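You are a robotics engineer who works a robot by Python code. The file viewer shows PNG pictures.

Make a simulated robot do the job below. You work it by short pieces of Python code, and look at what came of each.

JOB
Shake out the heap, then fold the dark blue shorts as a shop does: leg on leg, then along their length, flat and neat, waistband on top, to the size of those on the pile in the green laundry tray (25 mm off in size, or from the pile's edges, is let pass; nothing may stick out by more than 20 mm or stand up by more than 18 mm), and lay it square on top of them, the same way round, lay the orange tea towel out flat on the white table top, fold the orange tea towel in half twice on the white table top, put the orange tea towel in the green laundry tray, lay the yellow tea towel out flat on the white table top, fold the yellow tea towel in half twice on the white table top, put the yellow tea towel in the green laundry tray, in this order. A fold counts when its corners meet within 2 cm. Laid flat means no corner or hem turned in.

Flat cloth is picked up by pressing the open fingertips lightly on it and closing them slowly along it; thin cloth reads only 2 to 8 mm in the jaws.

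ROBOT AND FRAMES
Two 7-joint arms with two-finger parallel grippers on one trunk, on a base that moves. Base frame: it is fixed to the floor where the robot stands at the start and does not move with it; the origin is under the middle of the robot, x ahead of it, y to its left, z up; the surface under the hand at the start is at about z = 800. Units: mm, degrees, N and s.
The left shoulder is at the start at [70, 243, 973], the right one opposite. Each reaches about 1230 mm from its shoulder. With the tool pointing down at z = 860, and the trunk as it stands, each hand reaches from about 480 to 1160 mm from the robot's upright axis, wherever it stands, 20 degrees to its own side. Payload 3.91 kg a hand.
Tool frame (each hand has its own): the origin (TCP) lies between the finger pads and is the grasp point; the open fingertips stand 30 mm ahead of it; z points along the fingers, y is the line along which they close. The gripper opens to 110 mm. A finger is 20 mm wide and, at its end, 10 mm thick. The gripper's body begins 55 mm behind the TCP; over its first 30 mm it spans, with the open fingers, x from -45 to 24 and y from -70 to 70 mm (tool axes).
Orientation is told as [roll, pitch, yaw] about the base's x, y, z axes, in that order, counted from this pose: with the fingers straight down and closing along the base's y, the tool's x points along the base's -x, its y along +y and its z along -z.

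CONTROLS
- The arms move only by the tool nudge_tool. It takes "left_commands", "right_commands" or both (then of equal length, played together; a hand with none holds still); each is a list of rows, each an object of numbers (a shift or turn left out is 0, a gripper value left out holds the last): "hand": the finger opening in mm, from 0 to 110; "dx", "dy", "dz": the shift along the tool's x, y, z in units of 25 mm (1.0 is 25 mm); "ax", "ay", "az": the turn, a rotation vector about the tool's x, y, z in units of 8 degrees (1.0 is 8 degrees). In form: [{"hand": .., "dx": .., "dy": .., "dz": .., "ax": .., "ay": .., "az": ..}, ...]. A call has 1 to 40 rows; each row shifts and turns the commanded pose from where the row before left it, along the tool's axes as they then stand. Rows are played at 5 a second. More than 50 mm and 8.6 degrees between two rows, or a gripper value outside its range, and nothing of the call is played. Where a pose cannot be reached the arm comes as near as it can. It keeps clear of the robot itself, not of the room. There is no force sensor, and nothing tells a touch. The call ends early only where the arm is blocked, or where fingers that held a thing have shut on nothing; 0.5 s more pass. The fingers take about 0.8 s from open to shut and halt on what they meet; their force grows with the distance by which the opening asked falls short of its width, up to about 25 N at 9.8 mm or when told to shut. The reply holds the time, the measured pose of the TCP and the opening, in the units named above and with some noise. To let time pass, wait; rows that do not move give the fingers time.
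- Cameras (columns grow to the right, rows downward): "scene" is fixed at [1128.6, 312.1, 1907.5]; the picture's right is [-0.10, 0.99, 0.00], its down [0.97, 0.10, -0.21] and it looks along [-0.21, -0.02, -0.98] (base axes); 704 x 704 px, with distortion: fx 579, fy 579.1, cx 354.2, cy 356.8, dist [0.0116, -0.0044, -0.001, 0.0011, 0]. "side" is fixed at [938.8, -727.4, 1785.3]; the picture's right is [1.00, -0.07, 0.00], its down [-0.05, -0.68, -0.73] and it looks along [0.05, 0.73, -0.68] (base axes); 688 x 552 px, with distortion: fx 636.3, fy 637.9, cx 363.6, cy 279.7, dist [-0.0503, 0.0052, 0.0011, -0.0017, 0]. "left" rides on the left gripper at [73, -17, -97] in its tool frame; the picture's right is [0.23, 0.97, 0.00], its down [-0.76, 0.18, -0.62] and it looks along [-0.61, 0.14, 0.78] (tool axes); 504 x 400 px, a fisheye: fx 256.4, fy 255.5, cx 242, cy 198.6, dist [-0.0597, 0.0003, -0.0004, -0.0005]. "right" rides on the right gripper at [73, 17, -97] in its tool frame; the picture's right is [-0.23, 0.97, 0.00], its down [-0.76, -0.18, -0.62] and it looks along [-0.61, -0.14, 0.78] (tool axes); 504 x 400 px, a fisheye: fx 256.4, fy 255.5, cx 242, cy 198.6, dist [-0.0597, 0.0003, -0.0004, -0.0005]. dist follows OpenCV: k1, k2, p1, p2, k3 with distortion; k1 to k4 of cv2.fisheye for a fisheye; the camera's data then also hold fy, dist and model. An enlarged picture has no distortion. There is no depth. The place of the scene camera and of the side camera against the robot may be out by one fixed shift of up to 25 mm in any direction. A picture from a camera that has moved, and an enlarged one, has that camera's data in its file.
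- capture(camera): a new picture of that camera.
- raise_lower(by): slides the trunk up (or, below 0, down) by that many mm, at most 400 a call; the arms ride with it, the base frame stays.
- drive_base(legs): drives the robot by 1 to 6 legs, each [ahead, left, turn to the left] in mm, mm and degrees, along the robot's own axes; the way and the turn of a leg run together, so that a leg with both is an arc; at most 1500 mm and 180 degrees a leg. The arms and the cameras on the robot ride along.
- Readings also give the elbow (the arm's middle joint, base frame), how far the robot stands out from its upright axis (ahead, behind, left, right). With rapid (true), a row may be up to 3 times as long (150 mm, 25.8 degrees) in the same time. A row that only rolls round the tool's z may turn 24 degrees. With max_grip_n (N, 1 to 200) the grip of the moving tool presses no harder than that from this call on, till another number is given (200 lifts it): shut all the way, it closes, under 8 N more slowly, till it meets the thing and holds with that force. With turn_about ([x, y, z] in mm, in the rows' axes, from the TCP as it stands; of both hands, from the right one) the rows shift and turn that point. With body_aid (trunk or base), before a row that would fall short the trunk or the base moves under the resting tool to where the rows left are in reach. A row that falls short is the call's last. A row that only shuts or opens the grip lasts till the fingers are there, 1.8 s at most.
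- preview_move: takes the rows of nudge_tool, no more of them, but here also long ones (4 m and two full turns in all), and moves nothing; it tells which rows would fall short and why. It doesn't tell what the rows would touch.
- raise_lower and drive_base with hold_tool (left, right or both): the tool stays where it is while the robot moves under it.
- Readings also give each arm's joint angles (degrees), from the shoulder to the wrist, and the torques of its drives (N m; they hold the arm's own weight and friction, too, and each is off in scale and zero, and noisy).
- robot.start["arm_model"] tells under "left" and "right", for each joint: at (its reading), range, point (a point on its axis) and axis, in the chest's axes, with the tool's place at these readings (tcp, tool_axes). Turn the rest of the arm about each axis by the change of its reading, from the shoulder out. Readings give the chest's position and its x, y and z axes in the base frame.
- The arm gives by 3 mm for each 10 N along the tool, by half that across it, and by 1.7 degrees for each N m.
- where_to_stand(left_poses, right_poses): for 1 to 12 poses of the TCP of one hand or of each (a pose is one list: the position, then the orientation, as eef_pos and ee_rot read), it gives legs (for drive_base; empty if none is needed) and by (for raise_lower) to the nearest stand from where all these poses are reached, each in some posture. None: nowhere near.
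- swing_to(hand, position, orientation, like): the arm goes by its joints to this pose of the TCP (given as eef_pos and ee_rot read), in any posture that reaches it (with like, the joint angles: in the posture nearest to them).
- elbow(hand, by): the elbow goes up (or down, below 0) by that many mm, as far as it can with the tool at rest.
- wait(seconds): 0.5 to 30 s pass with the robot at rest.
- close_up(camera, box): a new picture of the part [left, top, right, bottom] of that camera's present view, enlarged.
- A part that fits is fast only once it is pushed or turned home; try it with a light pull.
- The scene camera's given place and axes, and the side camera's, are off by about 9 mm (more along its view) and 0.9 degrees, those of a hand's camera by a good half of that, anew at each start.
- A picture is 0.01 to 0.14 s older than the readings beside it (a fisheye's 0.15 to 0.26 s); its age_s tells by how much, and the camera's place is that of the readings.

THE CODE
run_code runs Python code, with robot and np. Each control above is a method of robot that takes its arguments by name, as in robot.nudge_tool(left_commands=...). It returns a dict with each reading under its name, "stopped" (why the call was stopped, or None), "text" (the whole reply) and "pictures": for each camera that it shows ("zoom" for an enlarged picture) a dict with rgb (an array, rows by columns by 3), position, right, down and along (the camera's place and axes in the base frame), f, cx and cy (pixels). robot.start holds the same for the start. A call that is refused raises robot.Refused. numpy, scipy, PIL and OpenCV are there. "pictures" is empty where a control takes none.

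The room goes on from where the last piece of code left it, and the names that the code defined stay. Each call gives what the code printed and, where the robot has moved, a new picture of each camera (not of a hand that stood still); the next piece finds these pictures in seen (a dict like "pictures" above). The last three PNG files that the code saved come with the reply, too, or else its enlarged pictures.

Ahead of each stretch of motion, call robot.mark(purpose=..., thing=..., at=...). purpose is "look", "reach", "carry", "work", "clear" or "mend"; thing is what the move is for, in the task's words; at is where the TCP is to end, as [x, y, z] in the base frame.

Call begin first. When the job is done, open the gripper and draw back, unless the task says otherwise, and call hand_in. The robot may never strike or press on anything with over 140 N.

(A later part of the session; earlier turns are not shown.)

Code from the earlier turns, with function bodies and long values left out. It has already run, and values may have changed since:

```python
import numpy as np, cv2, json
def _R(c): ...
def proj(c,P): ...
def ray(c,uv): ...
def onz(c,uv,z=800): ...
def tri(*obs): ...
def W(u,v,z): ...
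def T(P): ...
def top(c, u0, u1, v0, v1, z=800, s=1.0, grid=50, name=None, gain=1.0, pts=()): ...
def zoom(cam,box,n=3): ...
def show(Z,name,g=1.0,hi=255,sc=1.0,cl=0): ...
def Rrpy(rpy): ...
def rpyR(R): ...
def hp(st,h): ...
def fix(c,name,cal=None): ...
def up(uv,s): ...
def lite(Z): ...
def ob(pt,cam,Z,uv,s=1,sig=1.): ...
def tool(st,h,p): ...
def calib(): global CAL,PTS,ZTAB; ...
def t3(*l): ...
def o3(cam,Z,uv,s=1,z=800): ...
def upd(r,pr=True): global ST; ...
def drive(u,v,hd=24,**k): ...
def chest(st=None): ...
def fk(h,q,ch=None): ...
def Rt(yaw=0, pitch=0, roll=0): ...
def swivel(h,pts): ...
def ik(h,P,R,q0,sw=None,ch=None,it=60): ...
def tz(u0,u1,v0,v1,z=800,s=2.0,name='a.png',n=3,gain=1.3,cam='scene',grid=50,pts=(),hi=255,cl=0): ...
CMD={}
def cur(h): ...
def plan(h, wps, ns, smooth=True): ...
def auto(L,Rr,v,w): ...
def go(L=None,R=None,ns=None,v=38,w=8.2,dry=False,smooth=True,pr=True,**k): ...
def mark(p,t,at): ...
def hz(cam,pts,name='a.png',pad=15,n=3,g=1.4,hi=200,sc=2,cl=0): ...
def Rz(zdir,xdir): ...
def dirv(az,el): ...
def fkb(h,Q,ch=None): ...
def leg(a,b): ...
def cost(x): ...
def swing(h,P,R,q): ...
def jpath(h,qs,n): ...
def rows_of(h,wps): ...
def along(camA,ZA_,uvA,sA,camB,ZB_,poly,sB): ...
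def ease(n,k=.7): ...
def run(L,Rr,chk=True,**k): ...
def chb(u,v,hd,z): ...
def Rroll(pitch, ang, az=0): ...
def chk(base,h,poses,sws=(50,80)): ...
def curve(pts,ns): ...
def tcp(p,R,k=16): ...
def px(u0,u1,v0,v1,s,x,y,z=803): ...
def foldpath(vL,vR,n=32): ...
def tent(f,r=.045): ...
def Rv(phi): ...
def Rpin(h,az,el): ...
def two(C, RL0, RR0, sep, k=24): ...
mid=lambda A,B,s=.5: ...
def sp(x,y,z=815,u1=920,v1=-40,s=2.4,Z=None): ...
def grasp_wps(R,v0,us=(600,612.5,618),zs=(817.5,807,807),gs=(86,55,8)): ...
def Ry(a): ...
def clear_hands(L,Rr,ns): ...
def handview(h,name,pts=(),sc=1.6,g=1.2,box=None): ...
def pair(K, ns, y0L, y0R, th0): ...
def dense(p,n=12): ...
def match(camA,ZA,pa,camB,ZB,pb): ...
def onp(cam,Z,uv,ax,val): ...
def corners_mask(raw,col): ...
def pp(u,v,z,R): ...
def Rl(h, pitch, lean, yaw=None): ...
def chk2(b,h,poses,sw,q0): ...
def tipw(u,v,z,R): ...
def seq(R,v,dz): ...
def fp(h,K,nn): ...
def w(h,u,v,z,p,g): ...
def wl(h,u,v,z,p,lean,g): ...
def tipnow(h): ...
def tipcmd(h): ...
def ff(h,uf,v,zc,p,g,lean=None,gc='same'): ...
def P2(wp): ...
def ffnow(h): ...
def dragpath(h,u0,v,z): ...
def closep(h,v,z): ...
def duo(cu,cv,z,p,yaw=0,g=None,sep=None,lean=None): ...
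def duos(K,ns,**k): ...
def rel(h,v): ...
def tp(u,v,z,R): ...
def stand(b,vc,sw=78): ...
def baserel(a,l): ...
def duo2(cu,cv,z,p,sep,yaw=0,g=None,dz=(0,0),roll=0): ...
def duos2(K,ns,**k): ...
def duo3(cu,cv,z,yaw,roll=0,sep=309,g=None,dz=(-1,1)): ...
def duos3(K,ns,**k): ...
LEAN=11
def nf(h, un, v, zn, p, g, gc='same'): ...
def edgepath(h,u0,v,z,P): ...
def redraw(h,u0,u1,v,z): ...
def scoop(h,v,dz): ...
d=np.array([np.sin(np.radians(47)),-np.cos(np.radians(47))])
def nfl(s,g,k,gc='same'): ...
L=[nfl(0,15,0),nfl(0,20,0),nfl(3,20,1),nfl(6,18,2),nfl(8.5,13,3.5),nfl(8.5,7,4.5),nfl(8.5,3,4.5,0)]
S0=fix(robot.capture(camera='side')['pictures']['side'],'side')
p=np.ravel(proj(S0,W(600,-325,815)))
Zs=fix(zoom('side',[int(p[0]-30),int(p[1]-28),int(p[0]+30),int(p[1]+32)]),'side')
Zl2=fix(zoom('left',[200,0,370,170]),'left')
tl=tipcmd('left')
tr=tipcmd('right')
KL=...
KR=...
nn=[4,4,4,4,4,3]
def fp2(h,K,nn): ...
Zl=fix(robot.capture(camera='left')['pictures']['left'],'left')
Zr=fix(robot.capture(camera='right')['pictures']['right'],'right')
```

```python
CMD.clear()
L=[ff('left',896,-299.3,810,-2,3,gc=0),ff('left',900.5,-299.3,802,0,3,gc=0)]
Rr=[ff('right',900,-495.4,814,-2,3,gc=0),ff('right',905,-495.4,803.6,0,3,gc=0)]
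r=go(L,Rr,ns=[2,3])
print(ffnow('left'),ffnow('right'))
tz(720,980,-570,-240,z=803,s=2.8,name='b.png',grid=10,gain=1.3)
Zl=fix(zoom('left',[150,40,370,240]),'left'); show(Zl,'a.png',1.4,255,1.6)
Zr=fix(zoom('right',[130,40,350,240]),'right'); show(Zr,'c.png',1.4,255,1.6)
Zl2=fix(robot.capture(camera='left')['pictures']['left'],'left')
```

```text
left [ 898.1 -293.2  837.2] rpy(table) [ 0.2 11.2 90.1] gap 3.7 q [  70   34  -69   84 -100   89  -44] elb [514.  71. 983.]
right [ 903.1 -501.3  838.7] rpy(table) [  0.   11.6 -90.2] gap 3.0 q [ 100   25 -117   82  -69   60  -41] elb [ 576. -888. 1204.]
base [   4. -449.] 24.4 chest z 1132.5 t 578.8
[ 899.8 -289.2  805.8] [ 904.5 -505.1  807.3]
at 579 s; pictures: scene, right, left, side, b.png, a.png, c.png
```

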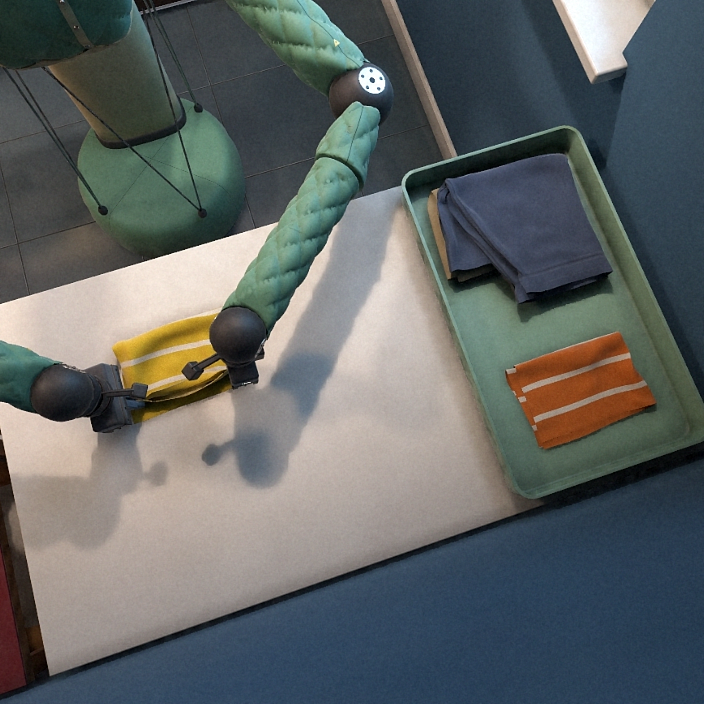

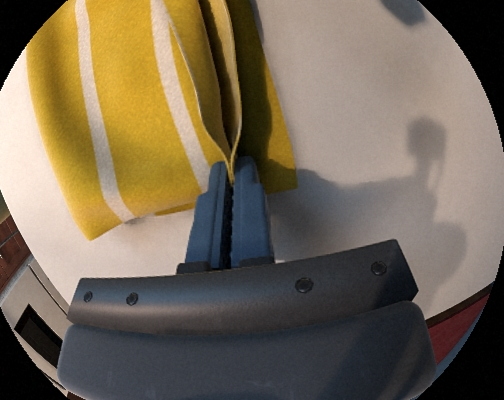

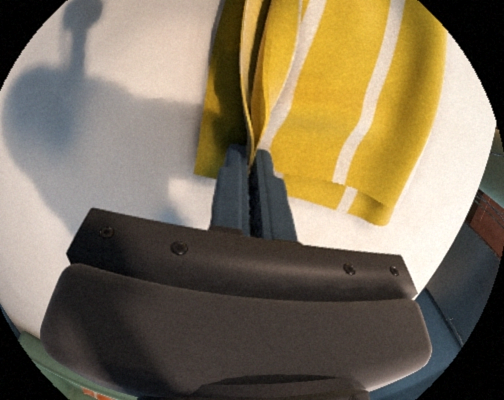

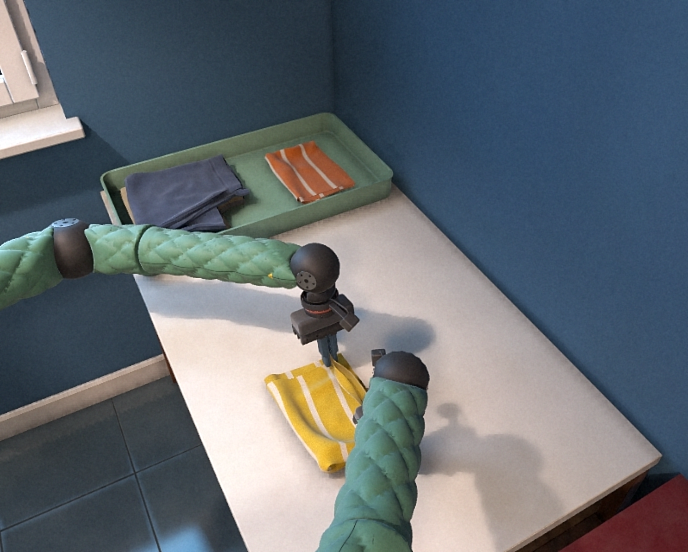

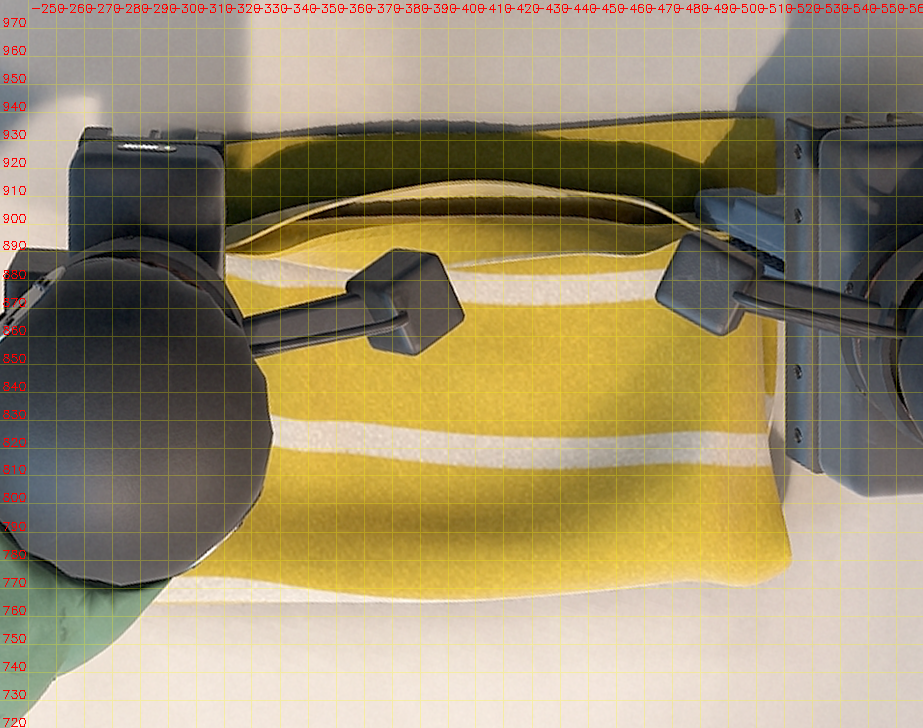

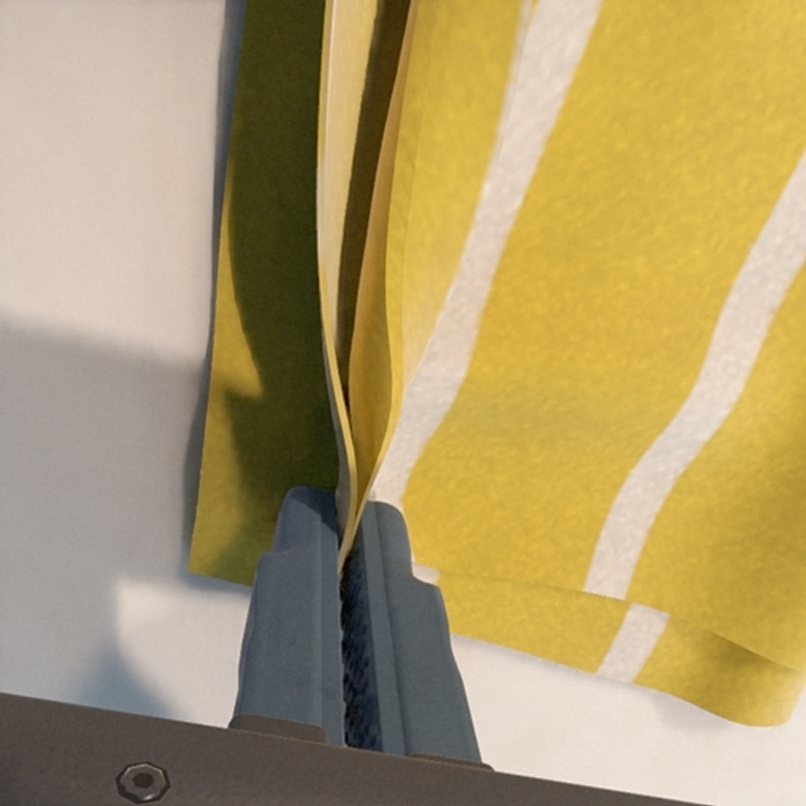

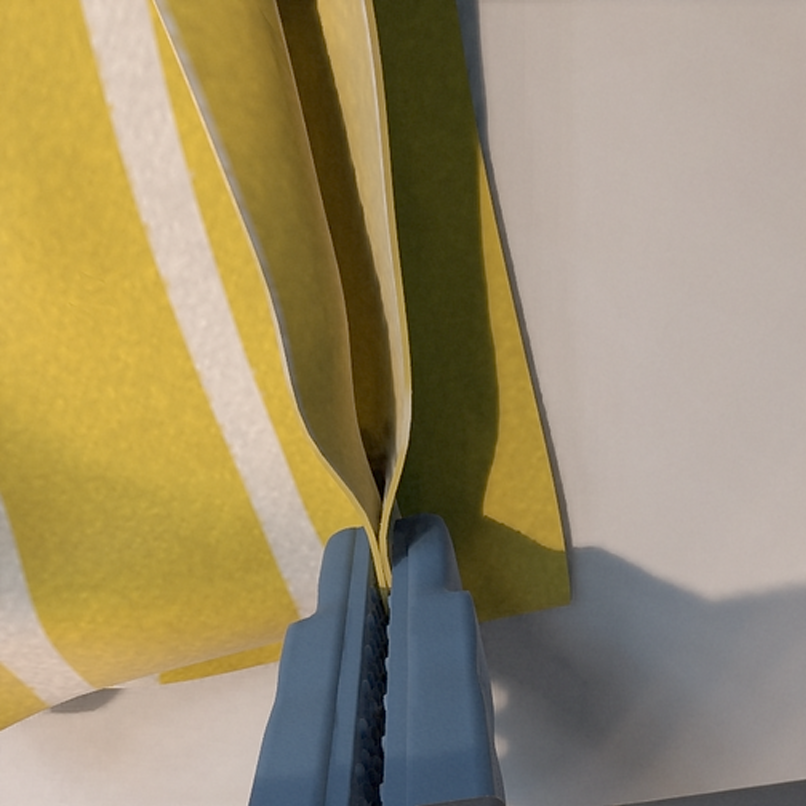

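```python
def relf(h,un,v,z):
    return [ff(h,un+g,v,z,0,g) for g in[9,15,22,29,36,42]]
mark('clear','yellow tea towel',(920,-398,838))
r=run(relf('left',897.5,-299.3,803.2),relf('right',902,-495.4,804.8))
print(ffnow('left'),ffnow('right'))
tz(720,980,-570,-240,z=805,s=2.8,name='b.png',grid=10,gain=1.3)
Zl=fix(zoom('left',[150,40,370,240]),'left'); show(Zl,'a.png',1.4,255,1.6)
Zr=fix(zoom('right',[130,40,350,240]),'right'); show(Zr,'c.png',1.4,255,1.6)
```

```text
left max row 3.5 0.0
right max row 3.5 0.0
left [ 918.6 -293.8  834.8] rpy(table) [-0.1 11.1 90.2] gap 41.8 q [  70   33  -69   81 -101   88  -46] elb [522.  60. 986.]
right [ 923.  -502.   835.9] rpy(table) [  0.   11.3 -90.1] gap 41.8 q [  99   24 -117   78  -69   61  -43] elb [ 580. -878. 1198.]
base [   4. -449.] 24.4 chest z 1132.2 t 580.4
[ 939.5 -289.7  803.5] [ 943.9 -506.   804.5]
at 580 s; pictures: scene, right, left, side, b.png, a.png, c.png
```

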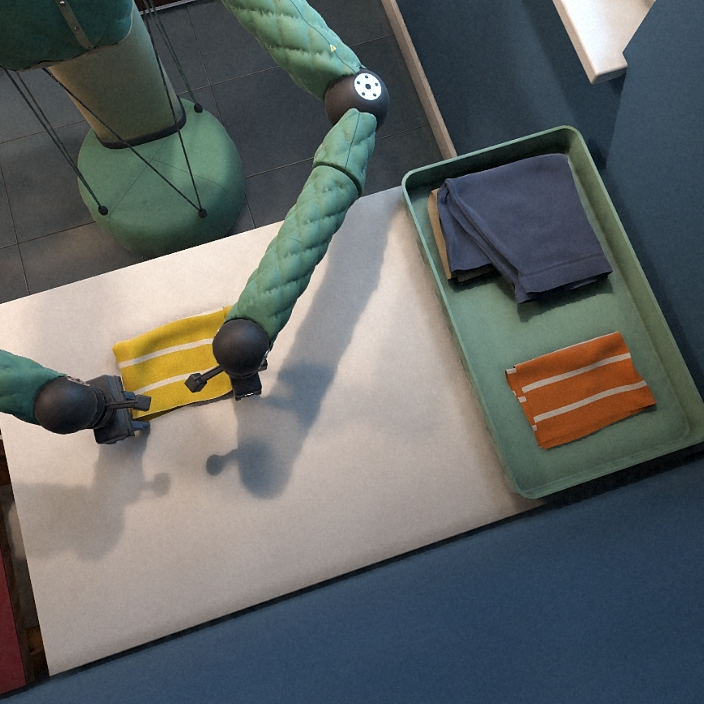

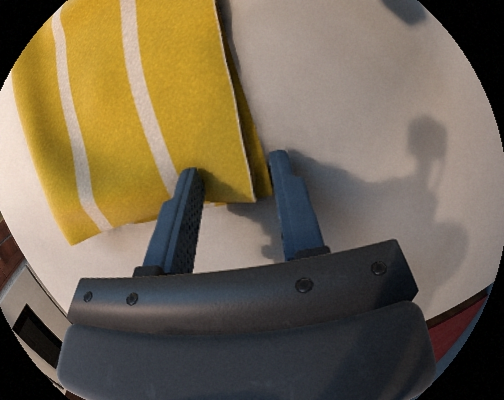

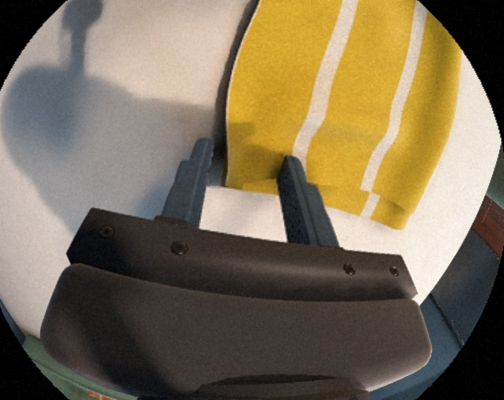

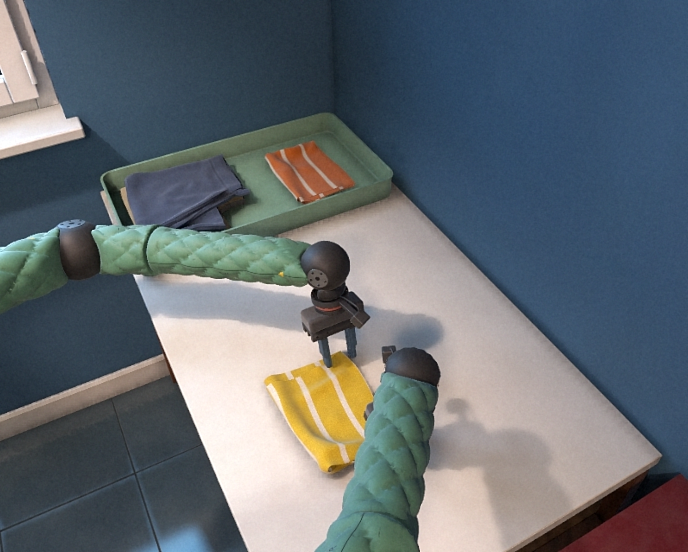

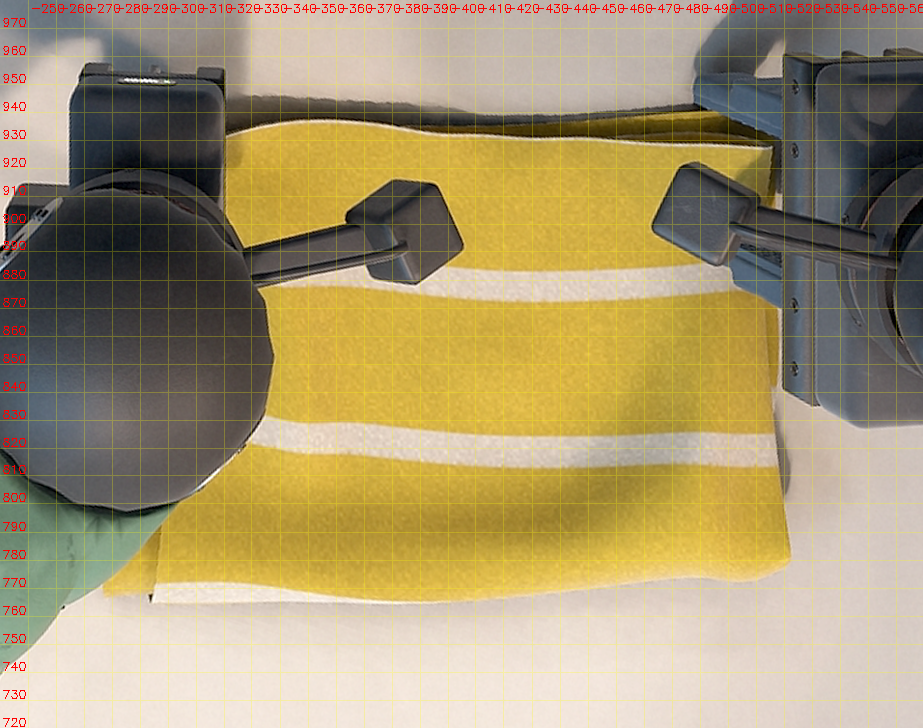

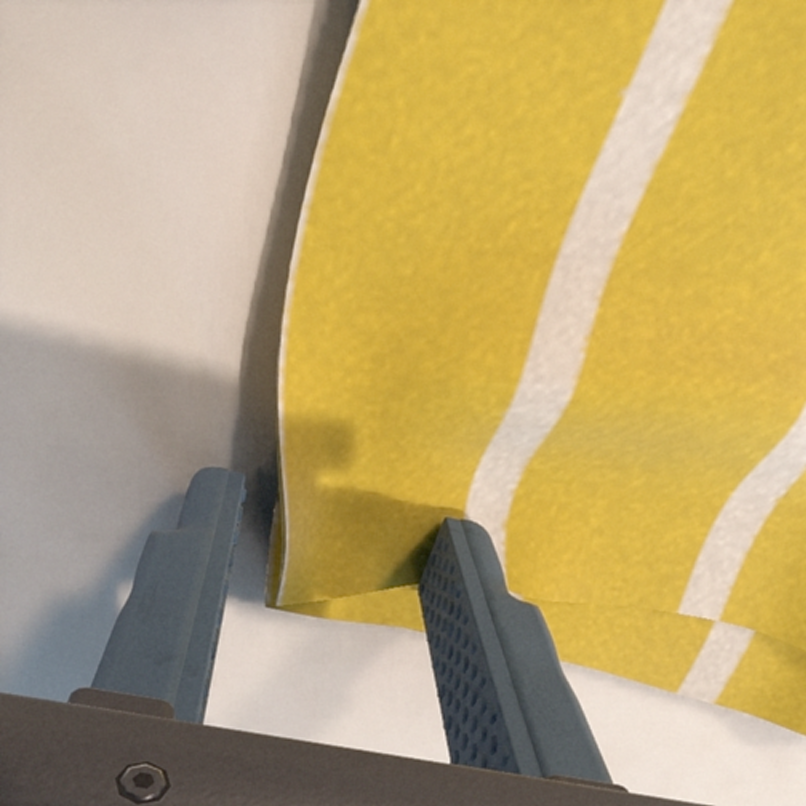

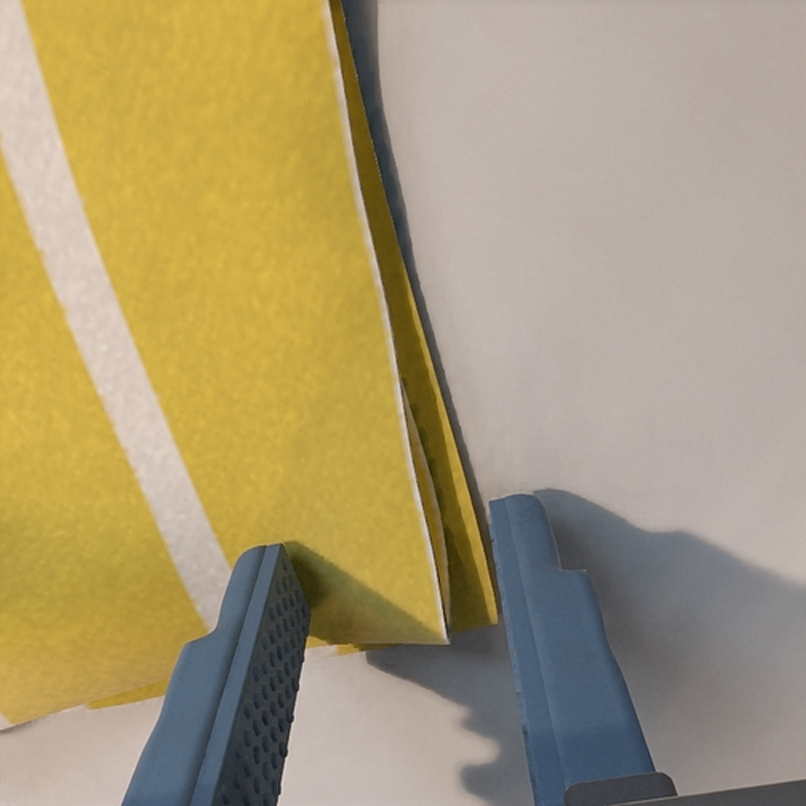

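```python
L=[ff('left',939.5,-298,828,0,44),ff('left',900,-300,858,0,44),ff('left',800,-307,848,0,44)]
Rr=[ff('right',944,-497,830,0,44),ff('right',905,-497,860,0,44),ff('right',806,-497,852,0,44)]
print(clear_hands(L,Rr,[3,2,4]))
mark('reach','yellow tea towel',(780,-400,836))
r=go(L,Rr,ns=[3,2,4])
tz(730,980,-560,-250,z=805,s=3.2,name='b.png',grid=10,gain=1.3)
S0=fix(robot.capture(camera='side')['pictures']['side'],'side')
p=np.ravel(proj(S0,W(860,-400,810)))
Zs=fix(zoom('side',[int(p[0]-85),int(p[1]-75),int(p[0]+85),int(p[1]+75)]),'side'); show(Zs,'a.png',1.2,255,1.4)
Zl=fix(zoom('left',[40,90,260,240]),'left'); show(Zl,'c.png',1.3,255,1.8)
```

```text
[38 39 40 39 38 36 35 33 31]
left [ 777.4 -301.6  879.2] rpy(table) [-0.2 11.1 90.2] gap 44.8 q [ 68  42 -68 104 -99  91 -32] elb [472. 131. 989.]
right [ 783.2 -503.5  882.5] rpy(table) [  0.1  11.2 -90.1] gap 44.8 q [ 108   32 -120  102  -74   57  -28] elb [ 537. -944. 1260.]
base [   4. -449.] 24.4 chest z 1132.8 t 582.7
at 583 s; pictures: scene, right, left, side, b.png, a.png, c.png
```

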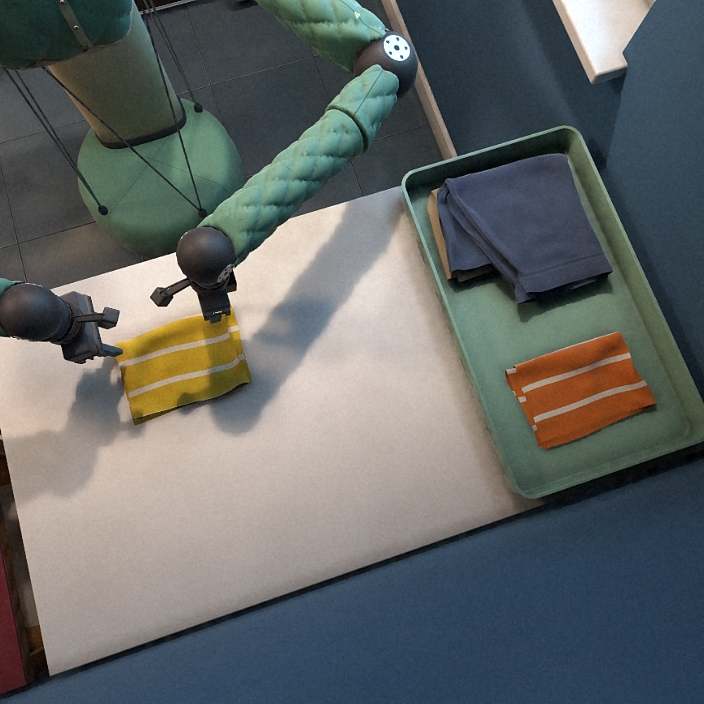

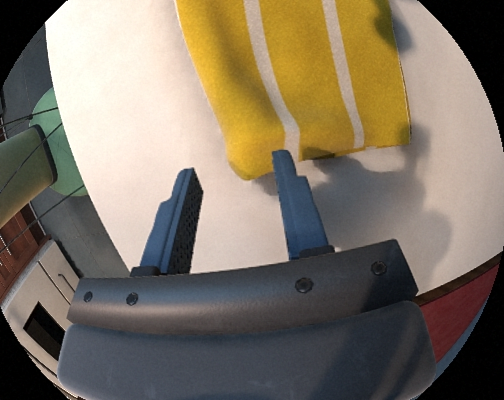

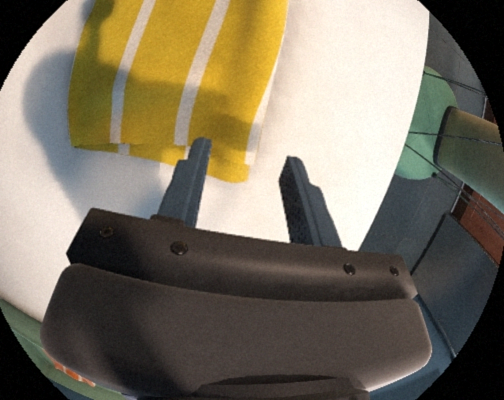

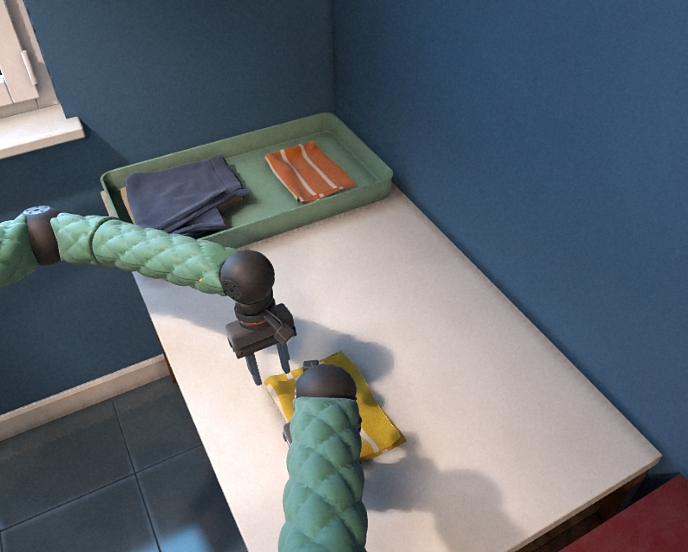

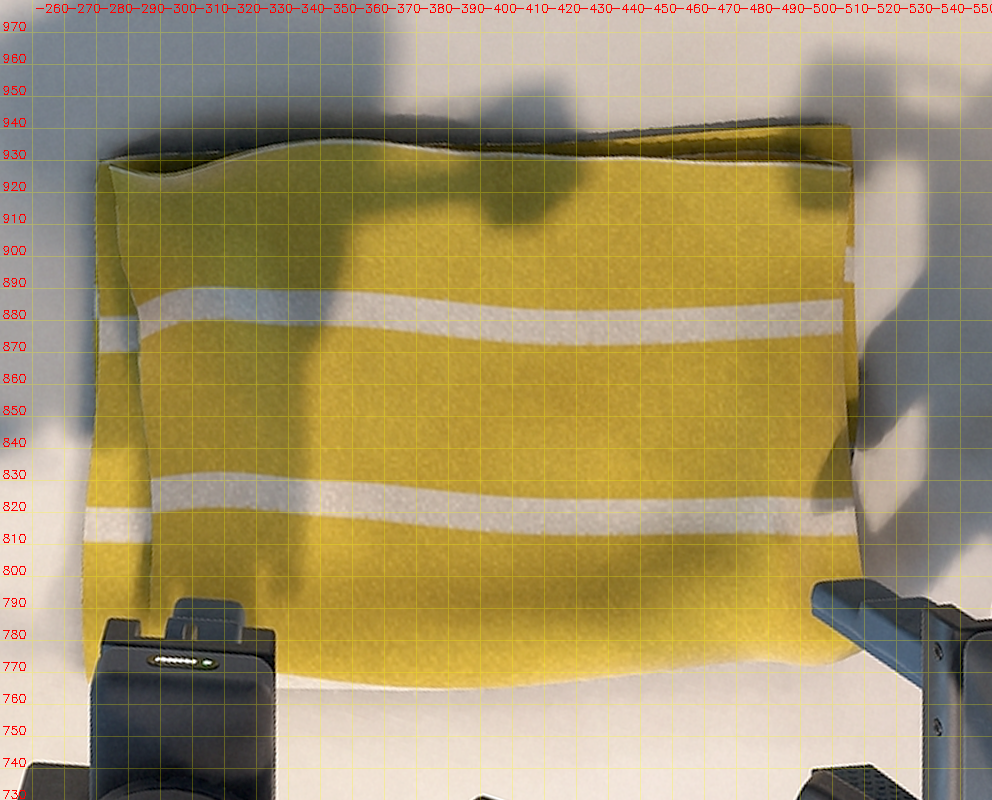

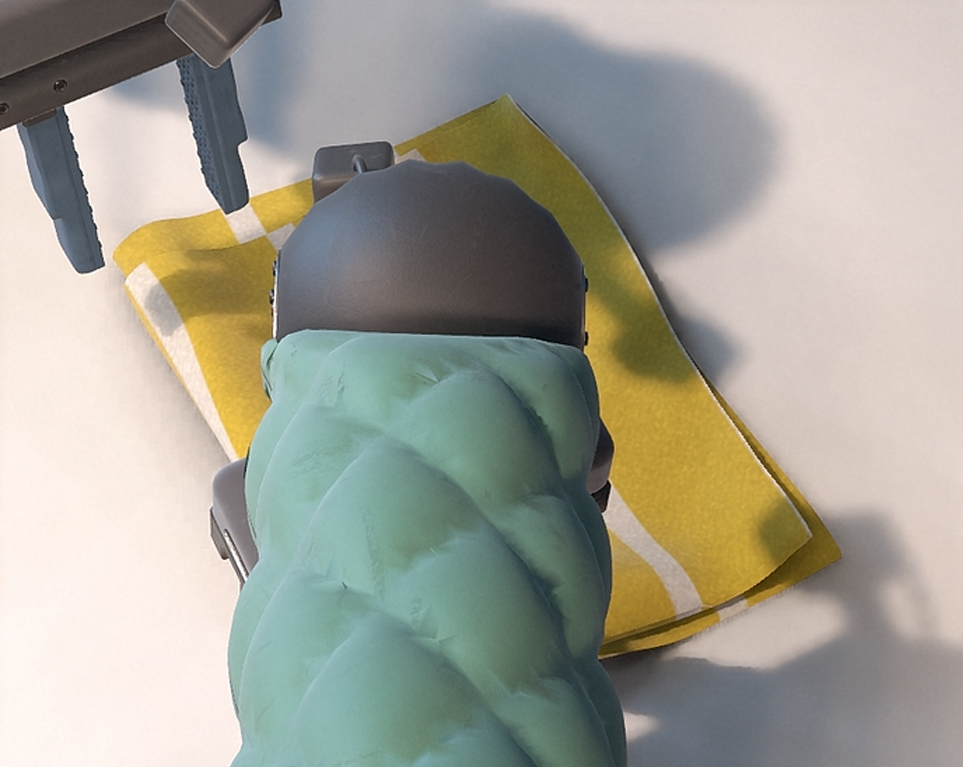

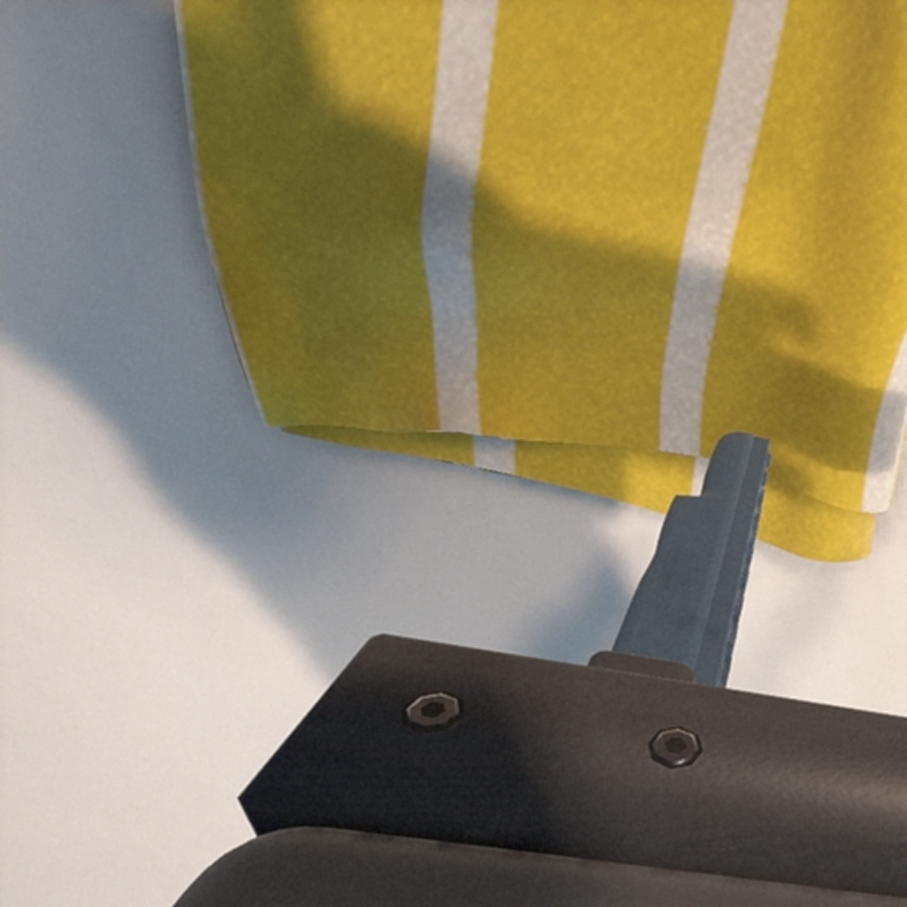

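```python
tz(880,950,-330,-260,z=804,s=12,name='a.png',grid=10,gain=1.8)
tz(880,960,-540,-460,z=806,s=10,name='b.png',grid=10,gain=1.6)
Zl=fix(zoom('left',[55,115,125,175]),'left'); show(Zl,'c.png',1.6,255,1.8)
Zr=fix(zoom('right',[375,110,435,170]),'right'); 
S0=fix(robot.capture(camera='side')['pictures']['side'],'side')
p=np.ravel(proj(S0,W(928,-515,808)))
Zs=fix(zoom('side',[int(p[0]-20),int(p[1]-16),int(p[0]+20),int(p[1]+16)]),'side')
```

```text
at 583 s; pictures: a.png, b.png, c.png
```

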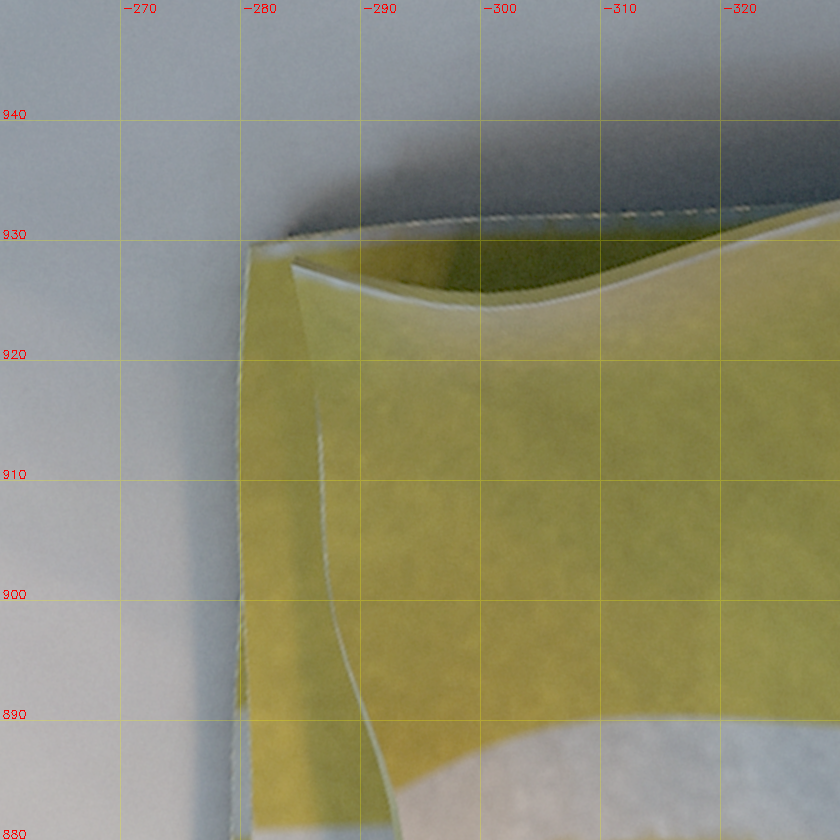

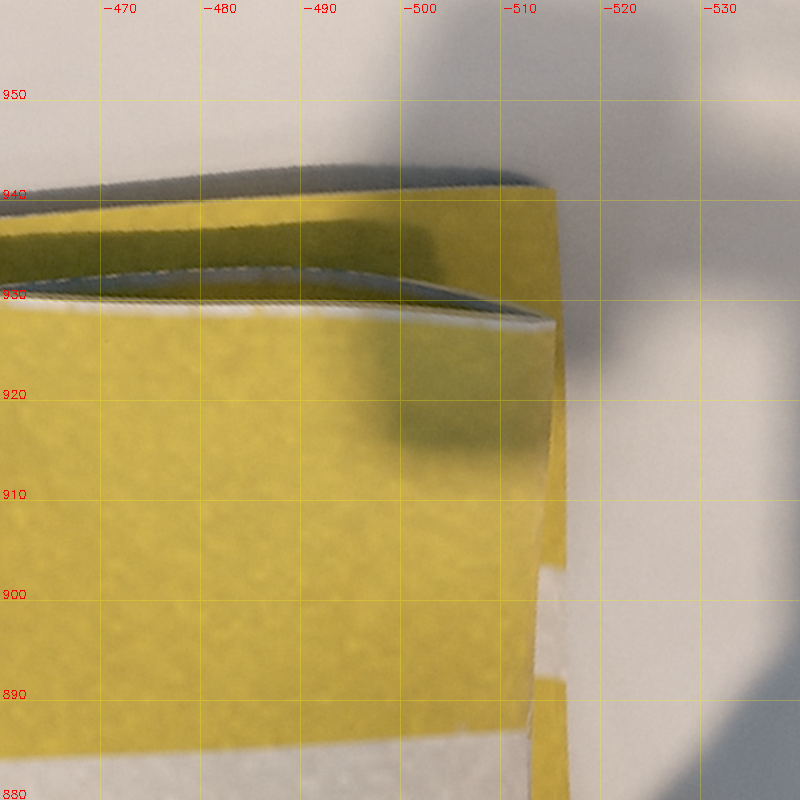

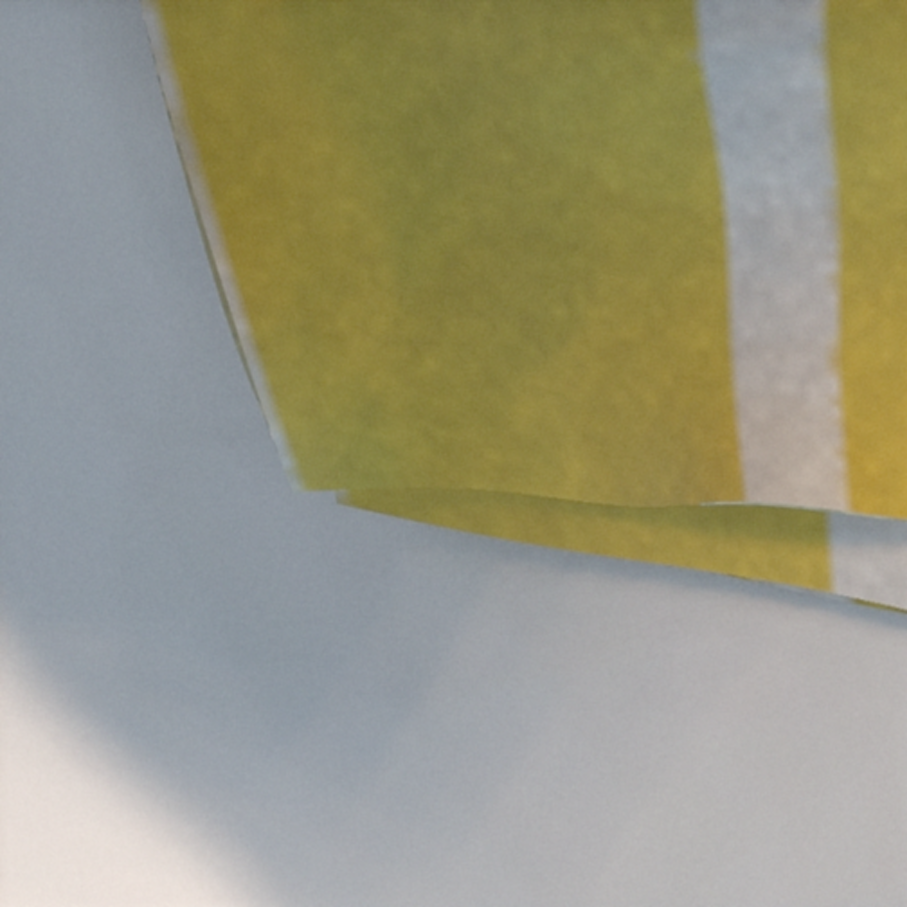

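```python
LEAN=13
CMD.clear()
L=[ff('left',797,-312,828,0,50),ff('left',802,-313,809,0,50),ff('left',802,-313,801.3,0,50)]
Rr=[ff('right',801,-495,830,0,50),ff('right',810,-495,810,0,50),ff('right',810,-495,802.9,0,50)]
print(clear_hands(L,Rr,[2,3,2]))
r=go(L,Rr,ns=[2,3,2])
print(ffnow('left'),ffnow('right'))
tz(730,980,-560,-250,z=805,s=3.2,name='b.png',grid=10,gain=1.3)
Zl=fix(zoom('left',[130,40,380,240]),'left'); show(Zl,'a.png',1.2,255,1.6)
Zr=fix(zoom('right',[130,40,380,240]),'right'); show(Zr,'c.png',1.2,255,1.6)
```

```text
[32 34 33 33 33 33 33]
left [ 776.9 -306.   833.7] rpy(table) [ 0.  13.1 89.8] gap 50.0 q [  65   42  -68  103 -100   87  -33] elb [464. 130. 966.]
right [ 785.1 -501.3  835.8] rpy(table) [  0.   13.  -90.1] gap 50.0 q [ 104   32 -120  101  -76   54  -28] elb [ 546. -942. 1229.]
base [   4. -449.] 24.4 chest z 1132.9 t 584.4
[ 801.9 -303.2  802.2] [ 810.1 -504.3  804.3]
at 585 s; pictures: scene, right, left, side, b.png, a.png, c.png
```

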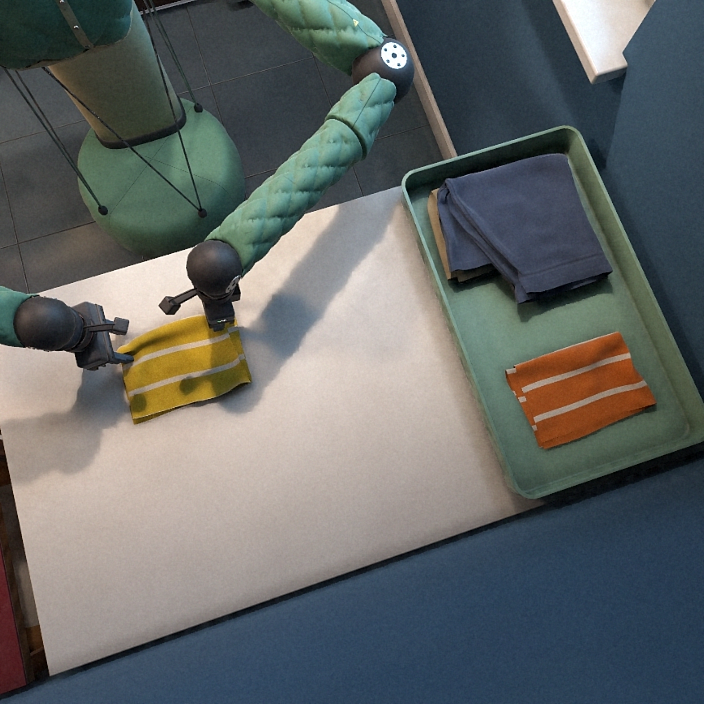

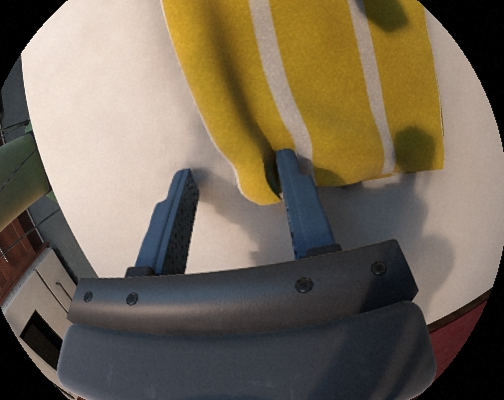

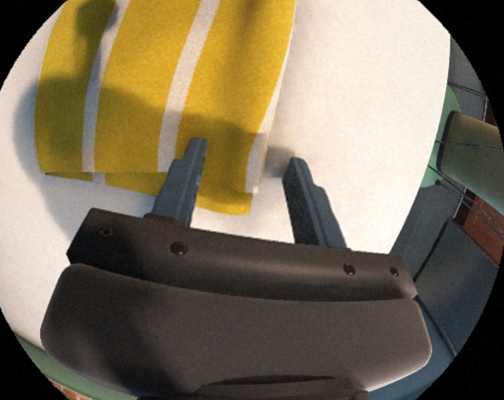

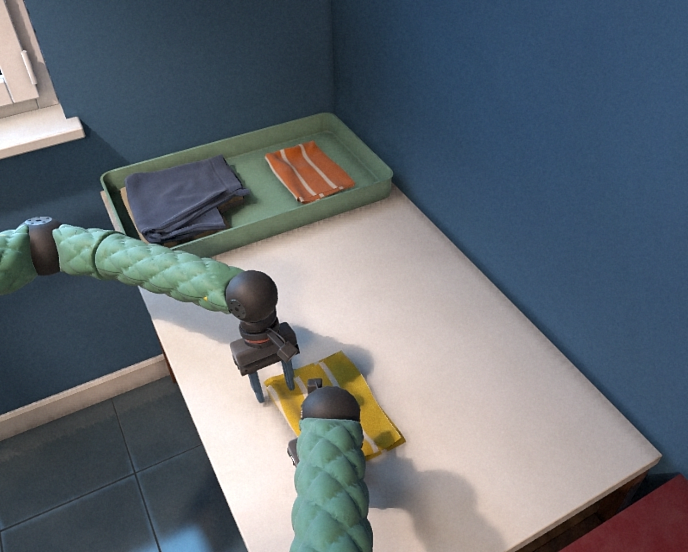

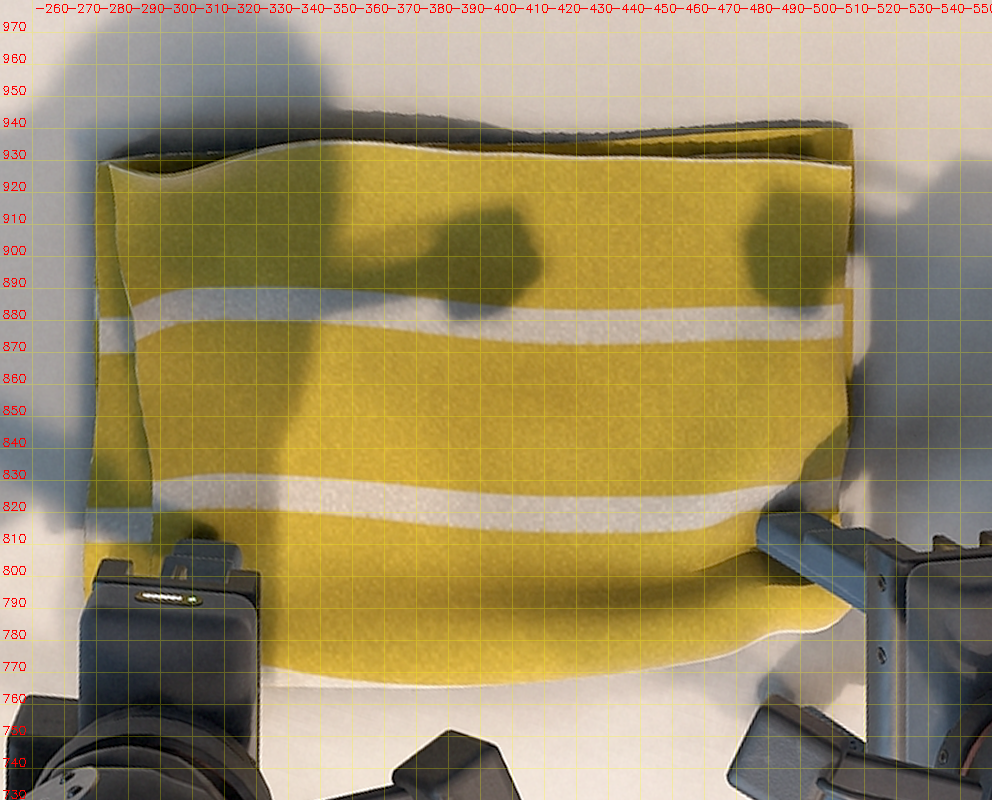

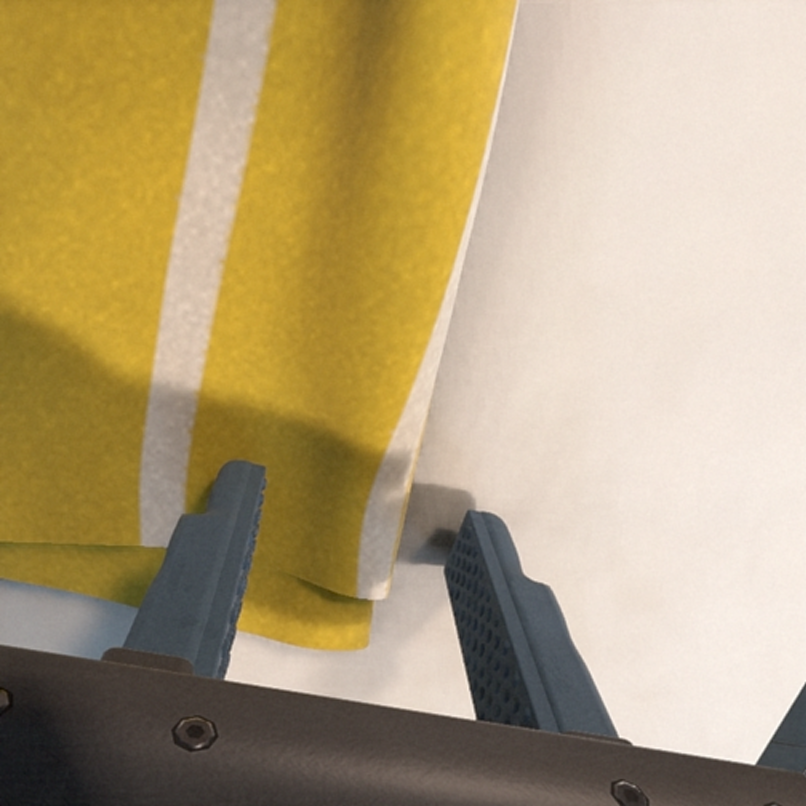

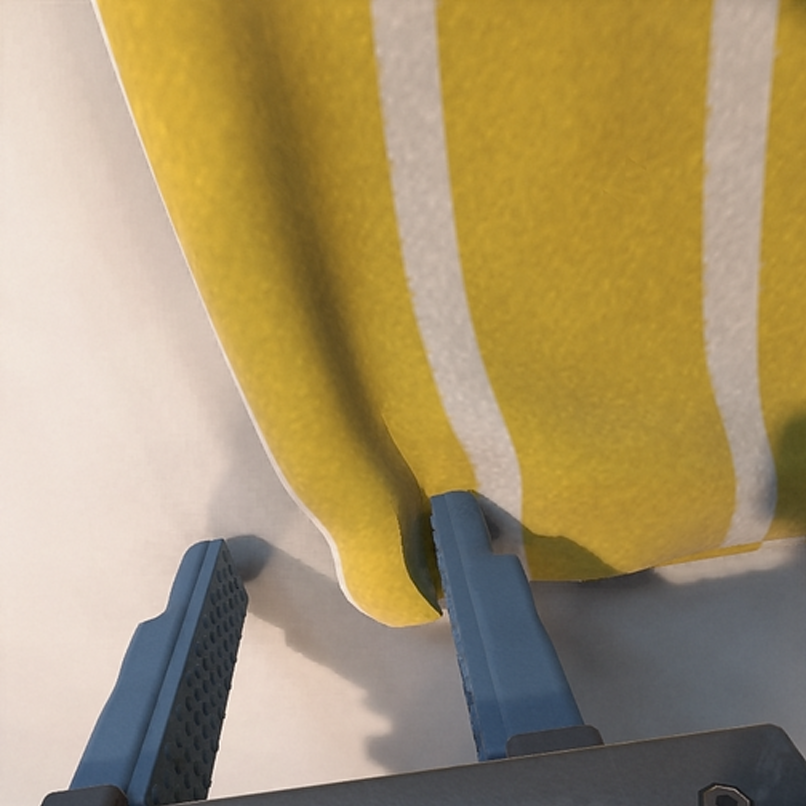

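```python
def dragpath(h,u0,v,z):
    K=curve([(u0,0,50),(u0-2,0,50),(u0-30,0,50),(695,0,50),(664,1.5,50),(633,31,50),(625,44,50)],[1,3,5,2,5,3])
    return [ff(h,u,v,z,p,g) for u,p,g in K]
L=dragpath('left',802,-313,800.6); Rr=dragpath('right',810,-495,802.7)
mark('carry','yellow tea towel',(586,-404,810))
r=run(L,Rr)
print(ffnow('left'),ffnow('right'))
Zl=fix(zoom('left',[130,40,380,240]),'left'); show(Zl,'a.png',1.2,255,1.6)
Zr=fix(zoom('right',[130,40,380,240]),'right'); show(Zr,'c.png',1.2,255,1.6)
tz(560,800,-560,-250,z=804,s=3,name='b.png',grid=20)
```

```text
left max row 17.3 7.3
right max row 18.6 7.3
left [ 585.4 -306.4  807.4] rpy(table) [-44.4   9.3  80.8] gap 50.3 q [  49   55  -74  140 -160   74  -11] elb [330. 221. 921.]
right [ 585.  -501.1  809.1] rpy(table) [ 44.7   9.4 -80.7] gap 50.0 q [  97   37 -126  138 -160   70   29] elb [ 528. -987. 1168.]
base [   4. -449.] 24.4 chest z 1133.5 t 588.8
[ 625.3 -303.5  802. ] [ 624.8 -503.9  803.8]
at 589 s; pictures: scene, right, left, side, a.png, c.png, b.png
```

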